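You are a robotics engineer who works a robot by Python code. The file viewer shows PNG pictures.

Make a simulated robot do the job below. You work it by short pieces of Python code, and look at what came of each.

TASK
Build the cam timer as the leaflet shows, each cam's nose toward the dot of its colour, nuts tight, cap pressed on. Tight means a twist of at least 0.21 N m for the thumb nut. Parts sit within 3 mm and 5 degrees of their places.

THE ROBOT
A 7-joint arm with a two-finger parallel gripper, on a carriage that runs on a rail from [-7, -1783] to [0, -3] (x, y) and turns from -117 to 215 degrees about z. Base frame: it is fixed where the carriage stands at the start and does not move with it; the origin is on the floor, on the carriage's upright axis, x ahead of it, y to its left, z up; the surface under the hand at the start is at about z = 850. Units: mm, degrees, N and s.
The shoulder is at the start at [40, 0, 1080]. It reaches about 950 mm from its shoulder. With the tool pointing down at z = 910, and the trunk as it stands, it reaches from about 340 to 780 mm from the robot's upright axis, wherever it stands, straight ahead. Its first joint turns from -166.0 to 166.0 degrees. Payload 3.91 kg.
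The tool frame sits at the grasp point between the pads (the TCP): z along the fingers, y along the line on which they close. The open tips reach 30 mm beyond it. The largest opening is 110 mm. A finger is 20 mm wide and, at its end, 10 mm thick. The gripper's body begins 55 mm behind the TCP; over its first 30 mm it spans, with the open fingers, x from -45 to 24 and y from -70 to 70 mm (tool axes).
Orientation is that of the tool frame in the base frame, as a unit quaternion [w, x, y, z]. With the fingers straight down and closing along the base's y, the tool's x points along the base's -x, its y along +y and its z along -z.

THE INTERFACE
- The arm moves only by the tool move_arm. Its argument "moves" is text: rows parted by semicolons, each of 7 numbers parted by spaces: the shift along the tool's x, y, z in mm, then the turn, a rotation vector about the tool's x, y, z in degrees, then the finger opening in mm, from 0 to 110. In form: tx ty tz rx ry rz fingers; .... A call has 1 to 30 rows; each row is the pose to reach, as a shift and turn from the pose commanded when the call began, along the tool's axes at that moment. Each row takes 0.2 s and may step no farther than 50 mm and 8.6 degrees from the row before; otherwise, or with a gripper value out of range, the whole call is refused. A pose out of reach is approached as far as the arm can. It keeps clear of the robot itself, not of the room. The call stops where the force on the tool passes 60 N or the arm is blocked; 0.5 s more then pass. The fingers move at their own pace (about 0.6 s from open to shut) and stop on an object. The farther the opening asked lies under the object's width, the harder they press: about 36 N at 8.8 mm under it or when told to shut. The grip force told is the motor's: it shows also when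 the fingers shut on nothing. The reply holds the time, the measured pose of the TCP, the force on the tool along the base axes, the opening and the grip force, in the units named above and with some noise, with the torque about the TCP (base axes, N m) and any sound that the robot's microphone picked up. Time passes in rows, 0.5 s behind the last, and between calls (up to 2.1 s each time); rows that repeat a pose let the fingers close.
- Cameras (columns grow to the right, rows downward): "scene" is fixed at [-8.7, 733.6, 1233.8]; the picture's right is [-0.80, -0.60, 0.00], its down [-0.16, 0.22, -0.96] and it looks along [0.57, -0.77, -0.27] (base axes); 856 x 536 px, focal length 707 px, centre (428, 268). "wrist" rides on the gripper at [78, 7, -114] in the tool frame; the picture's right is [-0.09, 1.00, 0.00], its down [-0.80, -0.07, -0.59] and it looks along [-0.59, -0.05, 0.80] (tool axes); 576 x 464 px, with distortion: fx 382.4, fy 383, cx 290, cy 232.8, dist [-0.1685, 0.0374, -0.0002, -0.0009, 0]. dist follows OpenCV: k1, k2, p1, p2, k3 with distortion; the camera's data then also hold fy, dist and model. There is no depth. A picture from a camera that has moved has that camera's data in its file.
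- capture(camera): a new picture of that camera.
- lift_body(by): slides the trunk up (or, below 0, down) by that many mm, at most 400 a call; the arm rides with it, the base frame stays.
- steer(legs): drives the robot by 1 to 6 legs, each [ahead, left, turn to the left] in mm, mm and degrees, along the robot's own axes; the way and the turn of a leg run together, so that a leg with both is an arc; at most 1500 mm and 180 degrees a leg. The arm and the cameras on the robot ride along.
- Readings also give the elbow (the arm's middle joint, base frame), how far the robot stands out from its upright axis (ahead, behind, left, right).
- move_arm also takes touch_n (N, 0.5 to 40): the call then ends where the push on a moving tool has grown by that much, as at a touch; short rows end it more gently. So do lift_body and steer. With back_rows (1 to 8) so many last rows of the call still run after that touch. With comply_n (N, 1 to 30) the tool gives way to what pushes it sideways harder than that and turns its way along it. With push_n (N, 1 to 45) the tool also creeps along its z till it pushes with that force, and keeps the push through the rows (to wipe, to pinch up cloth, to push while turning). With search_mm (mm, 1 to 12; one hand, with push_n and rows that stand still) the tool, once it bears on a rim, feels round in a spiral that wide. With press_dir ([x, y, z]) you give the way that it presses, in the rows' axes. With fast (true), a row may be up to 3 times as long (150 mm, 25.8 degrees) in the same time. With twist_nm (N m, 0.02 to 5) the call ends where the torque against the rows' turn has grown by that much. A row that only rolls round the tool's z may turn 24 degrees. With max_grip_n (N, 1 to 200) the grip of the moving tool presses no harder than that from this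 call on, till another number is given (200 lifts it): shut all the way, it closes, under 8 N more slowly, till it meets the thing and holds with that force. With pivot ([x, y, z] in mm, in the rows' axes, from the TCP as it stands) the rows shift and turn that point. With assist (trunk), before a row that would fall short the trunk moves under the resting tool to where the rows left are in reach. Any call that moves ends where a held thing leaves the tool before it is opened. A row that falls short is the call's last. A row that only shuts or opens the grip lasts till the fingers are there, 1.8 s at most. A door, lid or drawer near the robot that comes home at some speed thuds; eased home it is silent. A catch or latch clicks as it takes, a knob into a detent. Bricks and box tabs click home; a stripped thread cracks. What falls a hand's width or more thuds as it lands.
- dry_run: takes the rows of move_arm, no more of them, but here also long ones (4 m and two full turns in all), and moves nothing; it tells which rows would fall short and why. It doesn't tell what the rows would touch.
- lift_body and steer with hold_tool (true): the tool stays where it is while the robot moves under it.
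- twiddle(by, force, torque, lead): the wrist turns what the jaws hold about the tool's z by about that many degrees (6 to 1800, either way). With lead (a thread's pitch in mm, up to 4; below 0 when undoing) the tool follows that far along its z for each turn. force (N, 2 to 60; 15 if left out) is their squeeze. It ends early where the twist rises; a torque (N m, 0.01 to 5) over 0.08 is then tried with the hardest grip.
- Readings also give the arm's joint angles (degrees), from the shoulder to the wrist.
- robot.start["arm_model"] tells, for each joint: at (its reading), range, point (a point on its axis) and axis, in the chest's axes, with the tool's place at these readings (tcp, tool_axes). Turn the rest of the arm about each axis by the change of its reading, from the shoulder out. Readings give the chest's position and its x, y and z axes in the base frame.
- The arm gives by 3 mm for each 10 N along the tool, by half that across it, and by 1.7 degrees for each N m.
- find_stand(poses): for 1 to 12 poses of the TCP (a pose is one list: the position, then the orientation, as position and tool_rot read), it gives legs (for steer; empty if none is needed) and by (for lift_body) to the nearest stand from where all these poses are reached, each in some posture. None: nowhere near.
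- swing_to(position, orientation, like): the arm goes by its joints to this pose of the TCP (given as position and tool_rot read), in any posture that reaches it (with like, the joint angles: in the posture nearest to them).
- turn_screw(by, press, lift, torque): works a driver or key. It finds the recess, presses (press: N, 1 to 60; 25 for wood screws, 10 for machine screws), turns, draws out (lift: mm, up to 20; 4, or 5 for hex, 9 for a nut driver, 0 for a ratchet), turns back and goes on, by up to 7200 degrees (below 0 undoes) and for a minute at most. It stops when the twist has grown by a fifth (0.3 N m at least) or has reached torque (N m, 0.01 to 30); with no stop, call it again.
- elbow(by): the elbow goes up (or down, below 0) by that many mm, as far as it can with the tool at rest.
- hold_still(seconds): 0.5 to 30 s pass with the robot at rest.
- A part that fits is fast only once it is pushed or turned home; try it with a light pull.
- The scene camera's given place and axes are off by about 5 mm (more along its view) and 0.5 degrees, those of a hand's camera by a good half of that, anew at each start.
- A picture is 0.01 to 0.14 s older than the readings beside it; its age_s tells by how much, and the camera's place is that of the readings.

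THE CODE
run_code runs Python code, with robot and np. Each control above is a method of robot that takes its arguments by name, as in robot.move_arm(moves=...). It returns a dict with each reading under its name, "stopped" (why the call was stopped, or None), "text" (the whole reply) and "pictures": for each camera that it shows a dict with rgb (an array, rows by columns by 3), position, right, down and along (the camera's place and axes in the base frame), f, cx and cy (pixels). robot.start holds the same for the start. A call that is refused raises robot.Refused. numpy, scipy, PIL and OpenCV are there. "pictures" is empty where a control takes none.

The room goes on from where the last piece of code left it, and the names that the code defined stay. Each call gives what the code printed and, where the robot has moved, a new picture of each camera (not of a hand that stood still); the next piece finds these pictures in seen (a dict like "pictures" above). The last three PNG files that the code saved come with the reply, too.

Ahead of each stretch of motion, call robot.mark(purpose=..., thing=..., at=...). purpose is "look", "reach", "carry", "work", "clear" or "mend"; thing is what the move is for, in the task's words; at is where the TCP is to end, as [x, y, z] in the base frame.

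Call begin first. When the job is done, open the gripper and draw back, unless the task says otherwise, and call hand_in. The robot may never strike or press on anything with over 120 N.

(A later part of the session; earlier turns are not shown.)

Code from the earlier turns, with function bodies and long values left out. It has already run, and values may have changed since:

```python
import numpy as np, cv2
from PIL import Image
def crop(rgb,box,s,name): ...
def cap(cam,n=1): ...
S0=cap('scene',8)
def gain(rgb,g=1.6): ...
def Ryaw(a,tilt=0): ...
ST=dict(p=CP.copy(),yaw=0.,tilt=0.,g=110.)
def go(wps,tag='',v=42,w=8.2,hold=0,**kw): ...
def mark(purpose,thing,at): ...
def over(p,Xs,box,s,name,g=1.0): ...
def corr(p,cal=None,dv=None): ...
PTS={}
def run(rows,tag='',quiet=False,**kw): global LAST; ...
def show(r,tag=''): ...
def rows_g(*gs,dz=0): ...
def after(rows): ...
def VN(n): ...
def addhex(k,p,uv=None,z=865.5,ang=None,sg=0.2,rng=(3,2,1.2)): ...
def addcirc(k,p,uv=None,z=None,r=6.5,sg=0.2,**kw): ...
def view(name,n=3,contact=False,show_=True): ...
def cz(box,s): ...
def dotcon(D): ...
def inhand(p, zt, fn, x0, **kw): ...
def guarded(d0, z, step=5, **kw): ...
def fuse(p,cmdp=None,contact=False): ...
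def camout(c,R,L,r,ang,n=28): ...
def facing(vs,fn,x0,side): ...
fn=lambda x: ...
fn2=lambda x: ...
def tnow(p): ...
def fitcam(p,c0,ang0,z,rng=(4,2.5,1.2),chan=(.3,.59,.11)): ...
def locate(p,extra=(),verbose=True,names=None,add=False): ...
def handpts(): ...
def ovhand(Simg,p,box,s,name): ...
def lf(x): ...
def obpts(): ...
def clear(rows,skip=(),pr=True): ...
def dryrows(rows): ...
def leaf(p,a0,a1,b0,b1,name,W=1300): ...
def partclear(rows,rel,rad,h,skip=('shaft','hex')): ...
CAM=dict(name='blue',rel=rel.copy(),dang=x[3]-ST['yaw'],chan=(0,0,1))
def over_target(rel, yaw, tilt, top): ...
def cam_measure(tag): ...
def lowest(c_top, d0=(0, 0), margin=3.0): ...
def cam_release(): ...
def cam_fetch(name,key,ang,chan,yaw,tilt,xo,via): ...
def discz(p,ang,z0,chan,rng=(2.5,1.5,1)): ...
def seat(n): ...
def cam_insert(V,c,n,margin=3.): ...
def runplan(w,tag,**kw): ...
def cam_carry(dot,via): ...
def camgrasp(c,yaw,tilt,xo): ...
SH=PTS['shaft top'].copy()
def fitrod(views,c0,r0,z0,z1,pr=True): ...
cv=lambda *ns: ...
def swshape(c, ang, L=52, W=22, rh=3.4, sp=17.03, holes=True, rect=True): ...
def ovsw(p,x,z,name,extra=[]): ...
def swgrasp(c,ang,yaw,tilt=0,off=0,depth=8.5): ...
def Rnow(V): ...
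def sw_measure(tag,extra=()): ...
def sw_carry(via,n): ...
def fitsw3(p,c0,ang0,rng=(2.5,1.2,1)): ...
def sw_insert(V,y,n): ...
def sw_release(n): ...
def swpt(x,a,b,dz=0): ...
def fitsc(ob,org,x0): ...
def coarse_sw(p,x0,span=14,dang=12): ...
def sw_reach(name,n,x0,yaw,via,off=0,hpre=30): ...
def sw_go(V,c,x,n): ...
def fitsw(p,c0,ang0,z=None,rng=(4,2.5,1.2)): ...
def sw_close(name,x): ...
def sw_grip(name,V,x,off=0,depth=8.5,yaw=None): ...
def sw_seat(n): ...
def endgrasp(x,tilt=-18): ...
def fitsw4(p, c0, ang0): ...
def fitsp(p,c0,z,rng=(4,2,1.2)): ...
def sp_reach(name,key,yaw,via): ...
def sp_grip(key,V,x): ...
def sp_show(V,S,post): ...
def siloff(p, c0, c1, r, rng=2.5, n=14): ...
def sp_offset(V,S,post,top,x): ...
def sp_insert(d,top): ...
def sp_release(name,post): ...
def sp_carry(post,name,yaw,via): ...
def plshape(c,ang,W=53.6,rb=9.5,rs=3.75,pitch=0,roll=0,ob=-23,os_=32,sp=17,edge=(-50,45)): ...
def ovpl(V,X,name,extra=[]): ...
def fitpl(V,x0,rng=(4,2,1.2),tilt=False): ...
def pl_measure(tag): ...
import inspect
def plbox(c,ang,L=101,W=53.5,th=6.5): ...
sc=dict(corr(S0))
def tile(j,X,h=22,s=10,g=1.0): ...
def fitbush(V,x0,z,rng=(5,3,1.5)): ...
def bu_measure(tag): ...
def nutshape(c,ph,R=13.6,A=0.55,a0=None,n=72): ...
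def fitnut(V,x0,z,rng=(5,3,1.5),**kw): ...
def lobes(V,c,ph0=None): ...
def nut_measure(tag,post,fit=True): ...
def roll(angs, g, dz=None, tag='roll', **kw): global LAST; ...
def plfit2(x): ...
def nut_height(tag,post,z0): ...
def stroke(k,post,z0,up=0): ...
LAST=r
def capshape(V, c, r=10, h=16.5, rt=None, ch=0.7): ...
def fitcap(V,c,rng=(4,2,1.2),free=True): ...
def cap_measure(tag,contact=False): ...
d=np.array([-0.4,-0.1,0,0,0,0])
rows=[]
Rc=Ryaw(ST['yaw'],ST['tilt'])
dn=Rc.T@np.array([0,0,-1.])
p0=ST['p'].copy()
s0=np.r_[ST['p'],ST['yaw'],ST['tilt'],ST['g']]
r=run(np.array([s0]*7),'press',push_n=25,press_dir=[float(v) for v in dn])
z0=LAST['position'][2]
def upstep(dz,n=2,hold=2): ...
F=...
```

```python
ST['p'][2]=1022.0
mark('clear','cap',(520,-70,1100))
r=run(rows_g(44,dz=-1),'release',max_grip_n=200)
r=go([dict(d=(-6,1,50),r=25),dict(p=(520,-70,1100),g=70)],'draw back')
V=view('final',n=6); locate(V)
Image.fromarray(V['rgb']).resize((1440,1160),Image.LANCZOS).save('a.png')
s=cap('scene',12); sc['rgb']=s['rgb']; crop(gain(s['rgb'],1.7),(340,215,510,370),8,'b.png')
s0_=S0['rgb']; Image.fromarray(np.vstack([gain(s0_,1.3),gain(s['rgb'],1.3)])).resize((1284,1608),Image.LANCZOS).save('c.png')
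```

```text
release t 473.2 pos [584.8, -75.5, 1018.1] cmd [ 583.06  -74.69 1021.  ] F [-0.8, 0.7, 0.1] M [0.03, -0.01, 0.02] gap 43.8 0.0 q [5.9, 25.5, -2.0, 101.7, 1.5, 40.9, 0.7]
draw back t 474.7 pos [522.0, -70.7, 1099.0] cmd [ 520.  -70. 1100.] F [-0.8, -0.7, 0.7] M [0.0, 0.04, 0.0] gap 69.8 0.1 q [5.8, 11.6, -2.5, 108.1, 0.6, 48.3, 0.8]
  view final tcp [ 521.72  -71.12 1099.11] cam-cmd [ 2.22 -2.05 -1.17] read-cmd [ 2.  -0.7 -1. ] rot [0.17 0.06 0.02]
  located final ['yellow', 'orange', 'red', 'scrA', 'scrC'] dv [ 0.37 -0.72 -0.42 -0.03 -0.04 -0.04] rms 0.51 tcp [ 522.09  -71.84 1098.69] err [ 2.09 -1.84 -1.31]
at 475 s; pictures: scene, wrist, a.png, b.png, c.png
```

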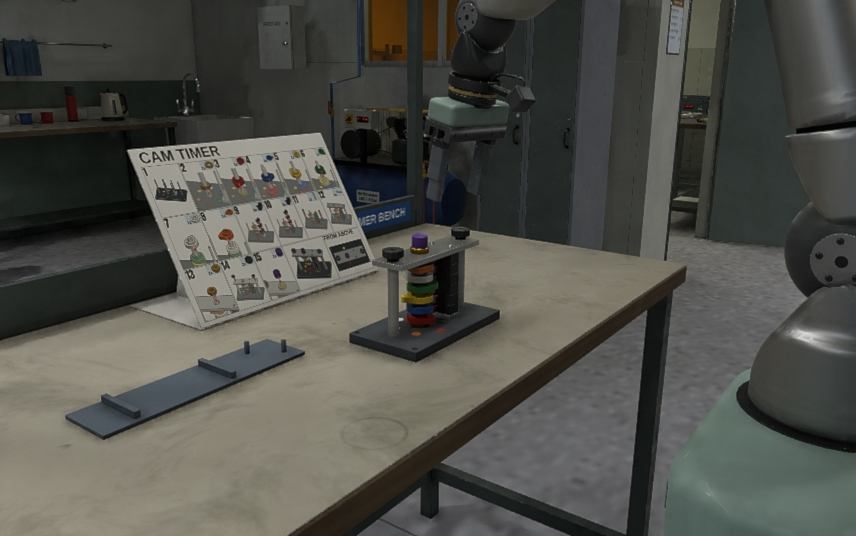

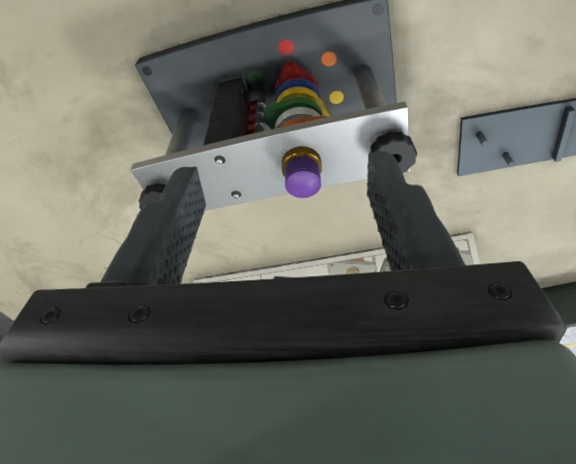

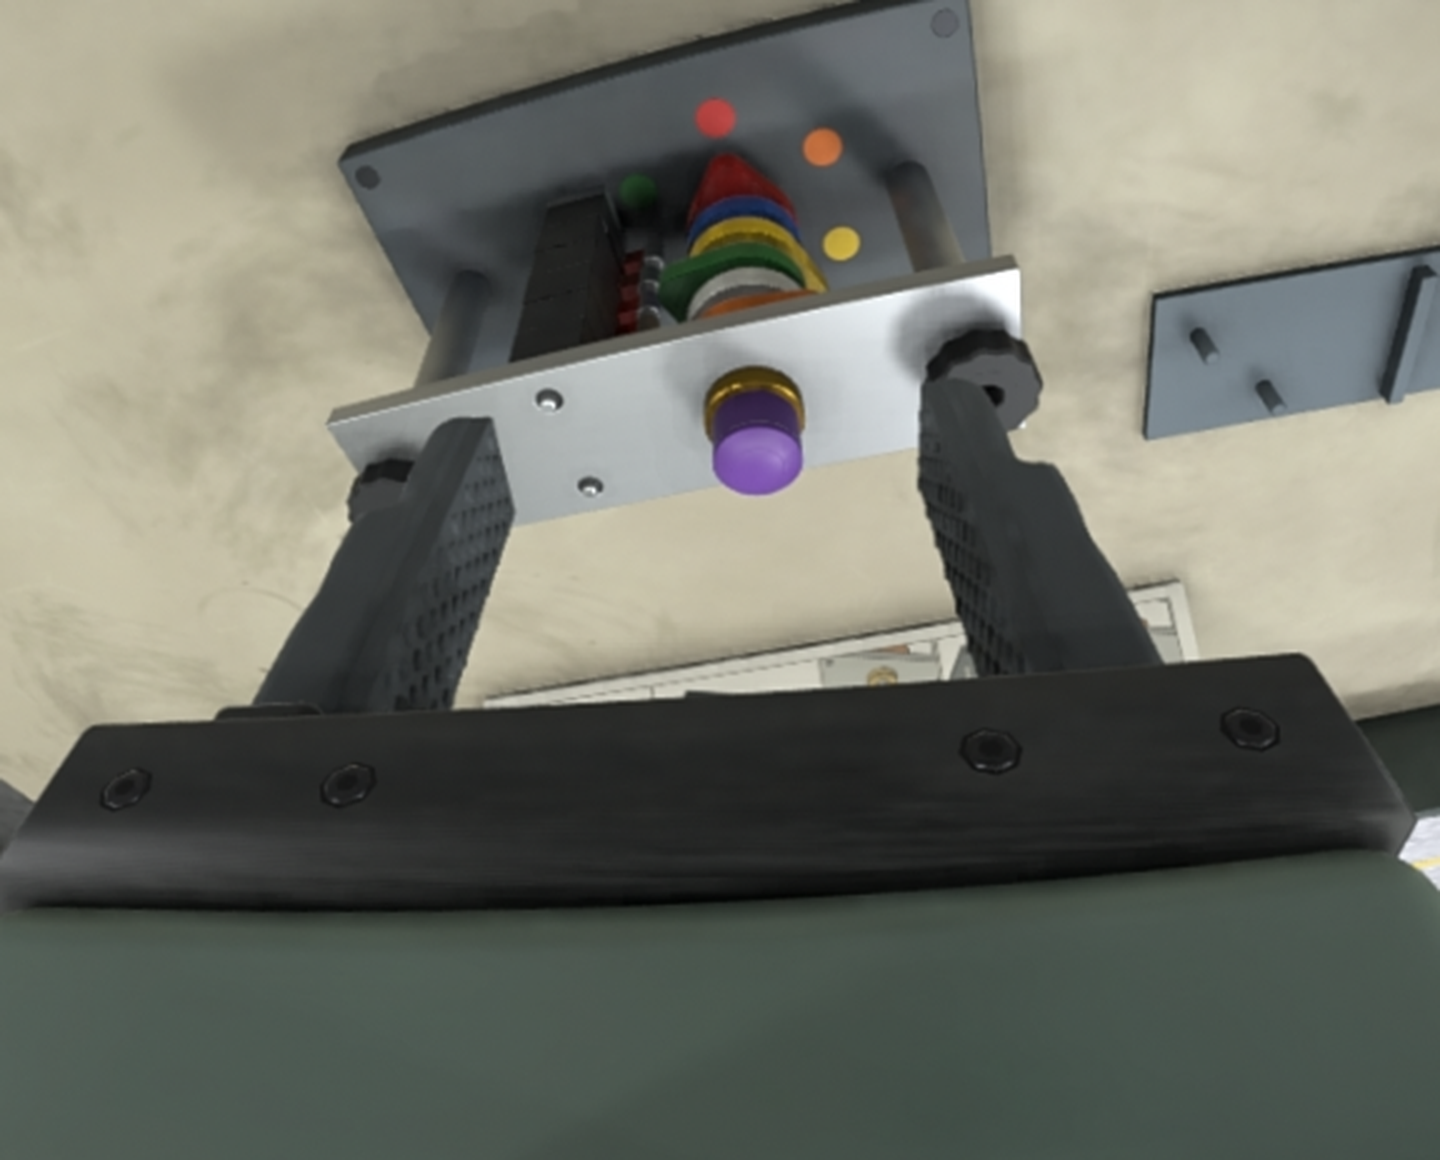

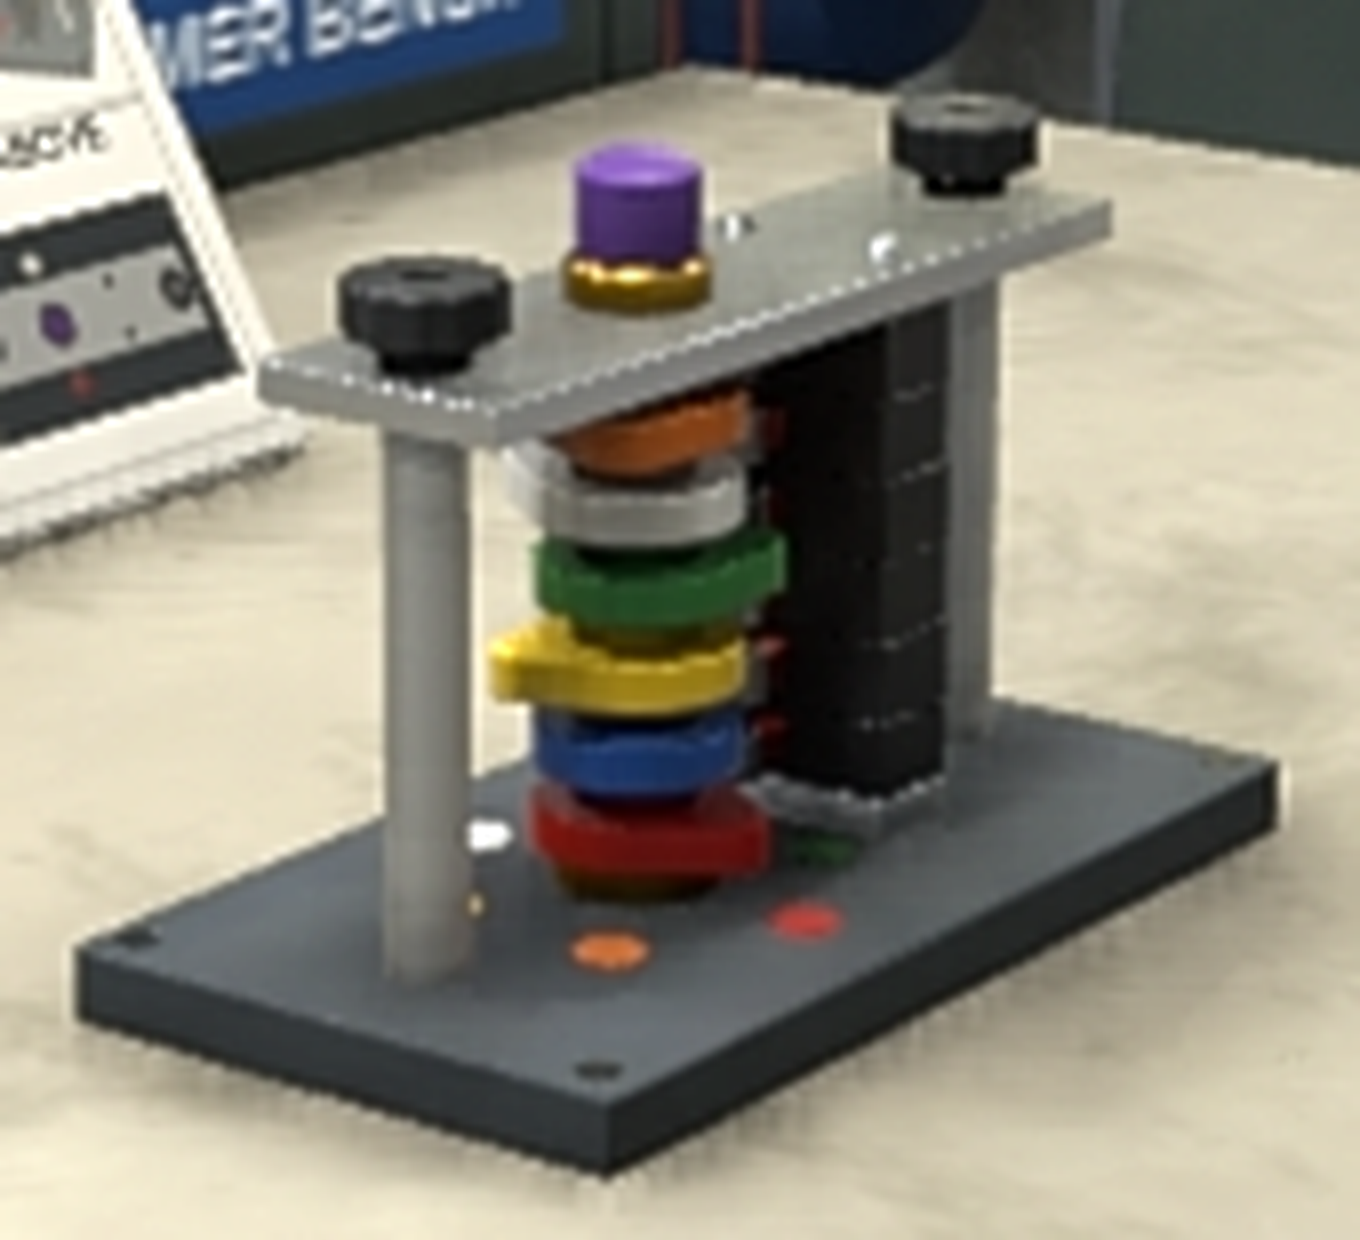

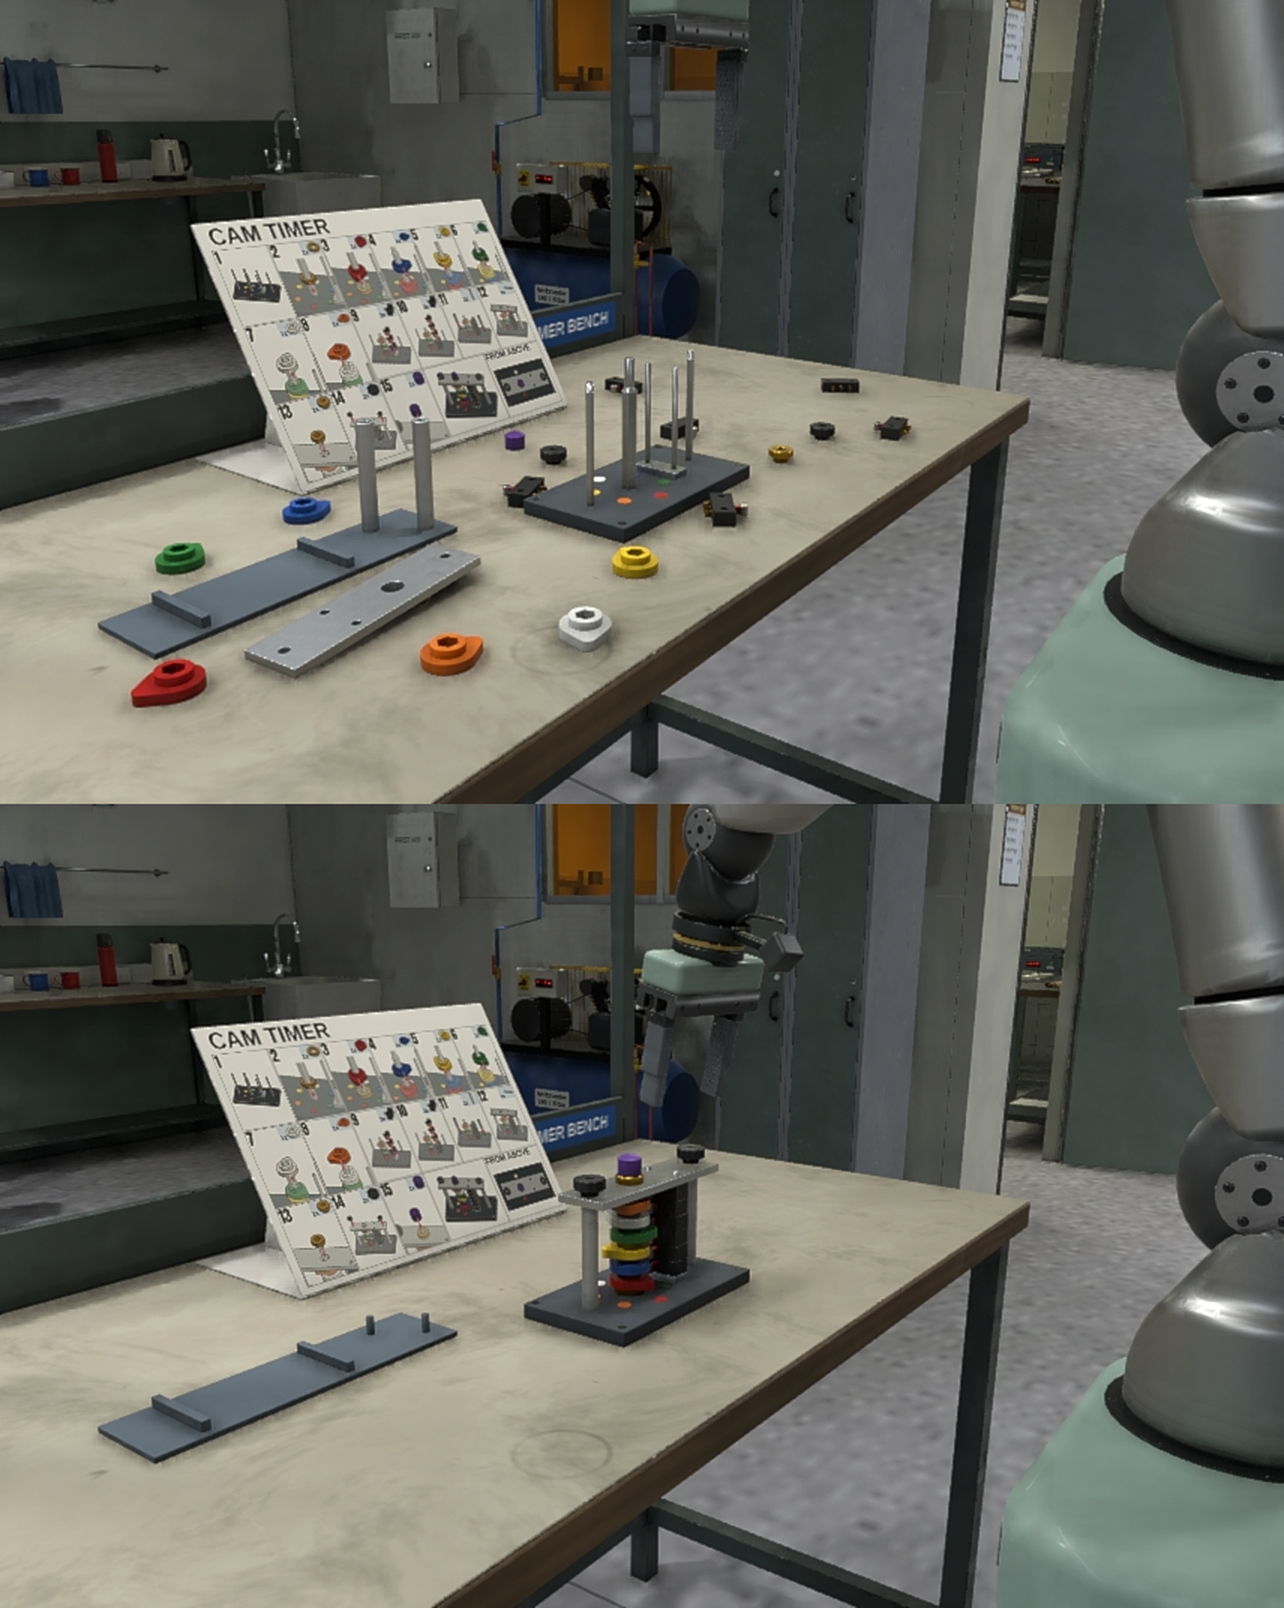

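```python
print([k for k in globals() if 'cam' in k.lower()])
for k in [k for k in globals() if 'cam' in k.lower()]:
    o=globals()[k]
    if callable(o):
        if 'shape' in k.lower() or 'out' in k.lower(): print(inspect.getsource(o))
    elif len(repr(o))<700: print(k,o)
for c in('red','blue','yellow','green','white','orange'):
    d=PTS[c][:2]-SH[:2]; print(c,round(np.degrees(np.arctan2(d[1],d[0])),1))
x,i,f=fitcap(V,np.r_[SH[:2],1003.5],rng=(2,1.2)); print('cap',x,i)
```

```text
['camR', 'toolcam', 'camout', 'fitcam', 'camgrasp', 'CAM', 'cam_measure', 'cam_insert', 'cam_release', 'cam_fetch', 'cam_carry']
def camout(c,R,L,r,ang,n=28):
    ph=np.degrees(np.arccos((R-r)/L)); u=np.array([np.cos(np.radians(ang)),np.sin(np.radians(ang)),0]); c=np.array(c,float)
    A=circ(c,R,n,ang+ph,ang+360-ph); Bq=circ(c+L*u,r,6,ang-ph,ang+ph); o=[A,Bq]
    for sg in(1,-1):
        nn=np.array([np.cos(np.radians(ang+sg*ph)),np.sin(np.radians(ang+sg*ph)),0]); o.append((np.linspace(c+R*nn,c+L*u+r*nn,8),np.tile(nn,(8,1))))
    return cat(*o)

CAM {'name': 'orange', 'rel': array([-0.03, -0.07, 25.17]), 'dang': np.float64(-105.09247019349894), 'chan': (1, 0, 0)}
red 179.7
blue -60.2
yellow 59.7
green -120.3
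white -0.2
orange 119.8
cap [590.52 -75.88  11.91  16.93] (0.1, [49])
at 475 s; pictures: none, as the robot has not moved
```

```python
names=['red','blue','yellow','green','white','orange']
Vo=VN('orange_low'); top=(tnow(Vo)+Rnow(Vo)@CAM['rel'])[2]; print('orange hub top',top)
Vr=VN('green_low')
O=[]
for k,c in enumerate(names):
    d=PTS[c][:2]-SH[:2]; a=np.degrees(np.arctan2(d[1],d[0])); z=top-7-(5-k)*16.0
    O.append((camout((SH[0],SH[1],z),20,24.5,5.5,a)[0],{'red':(255,120,120),'blue':(0,255,255),'yellow':(255,255,255),'green':(0,255,0),'white':(255,0,255),'orange':(255,255,0)}[c]))
over(sc,O,(395,258,450,335),16,'a.png',1.8)
over(corr(V),O[:5],(245,35,355,140),10,'b.png',1.5)
over(corr(VN('nuth4')),O[:5],(320,80,440,190),9,'c.png',1.3)
```

```text
orange hub top 970.0992717834152
at 475 s; pictures: a.png, b.png, c.png
```

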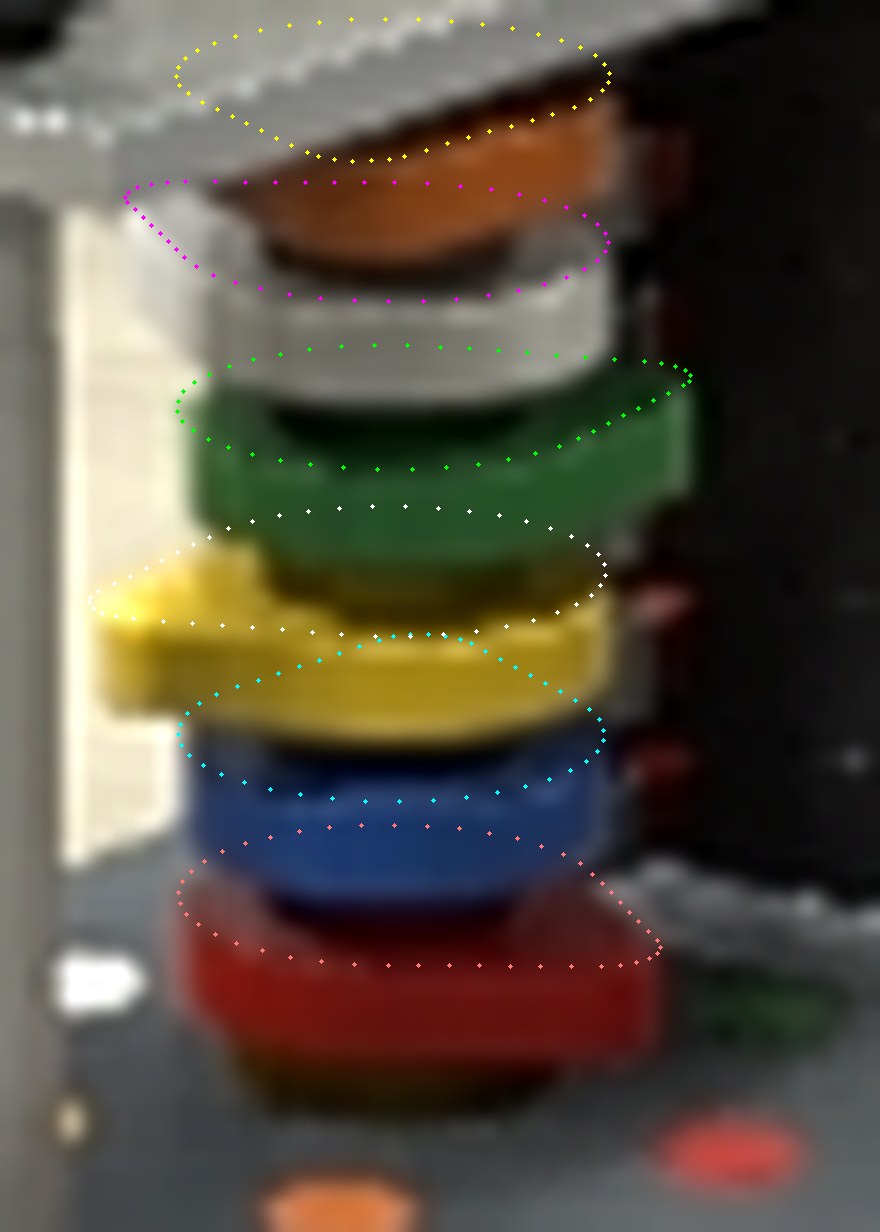

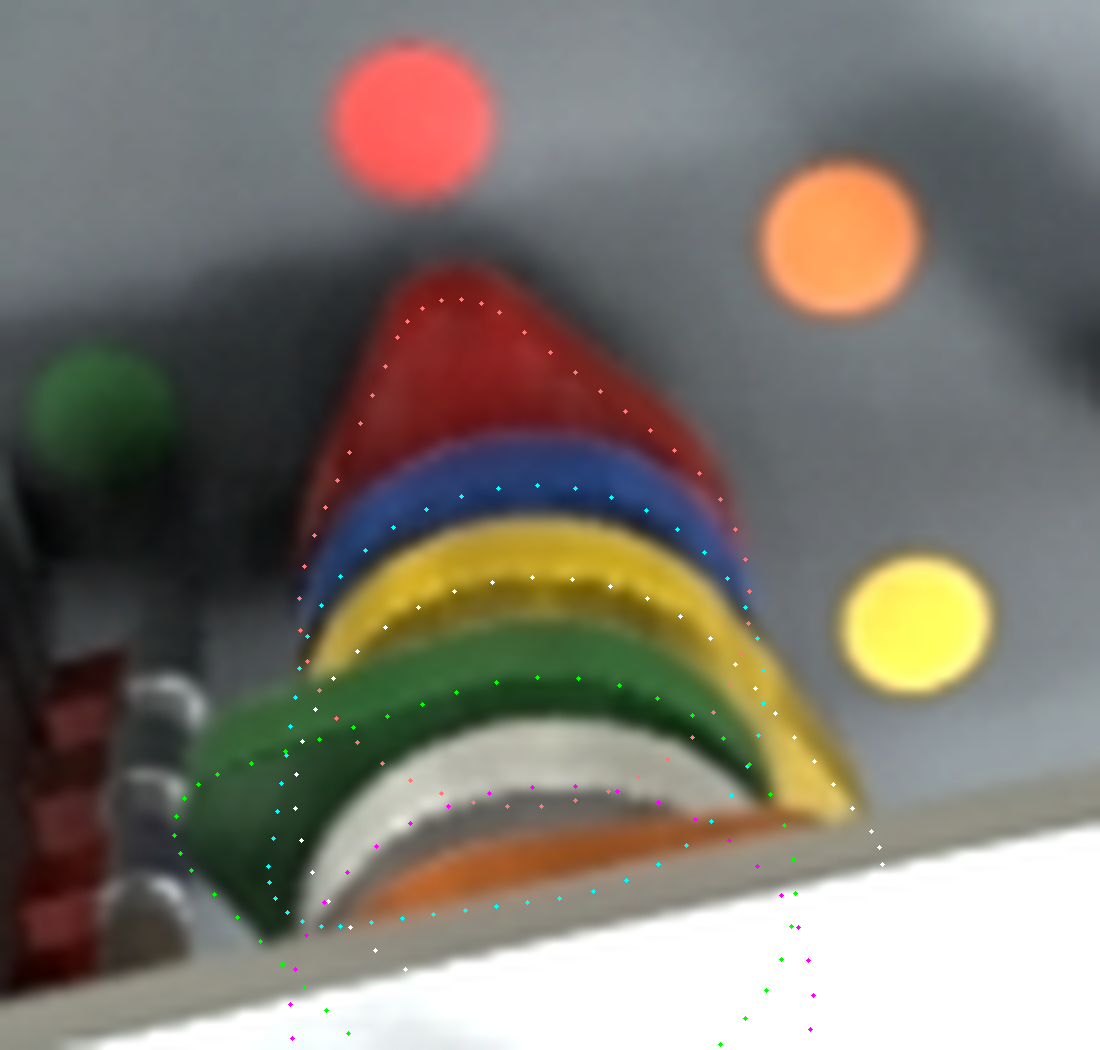

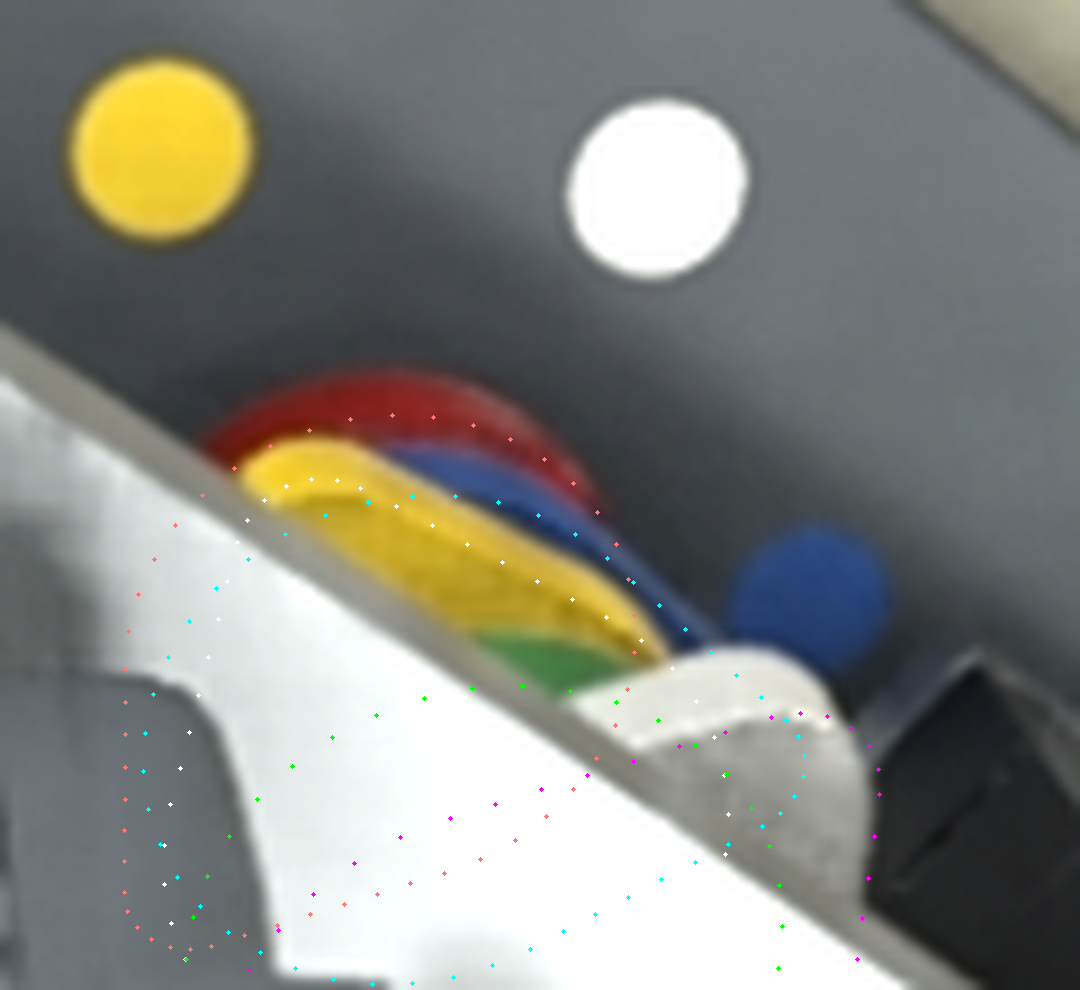

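Request:
hand_in()

```text
Handed in.
```

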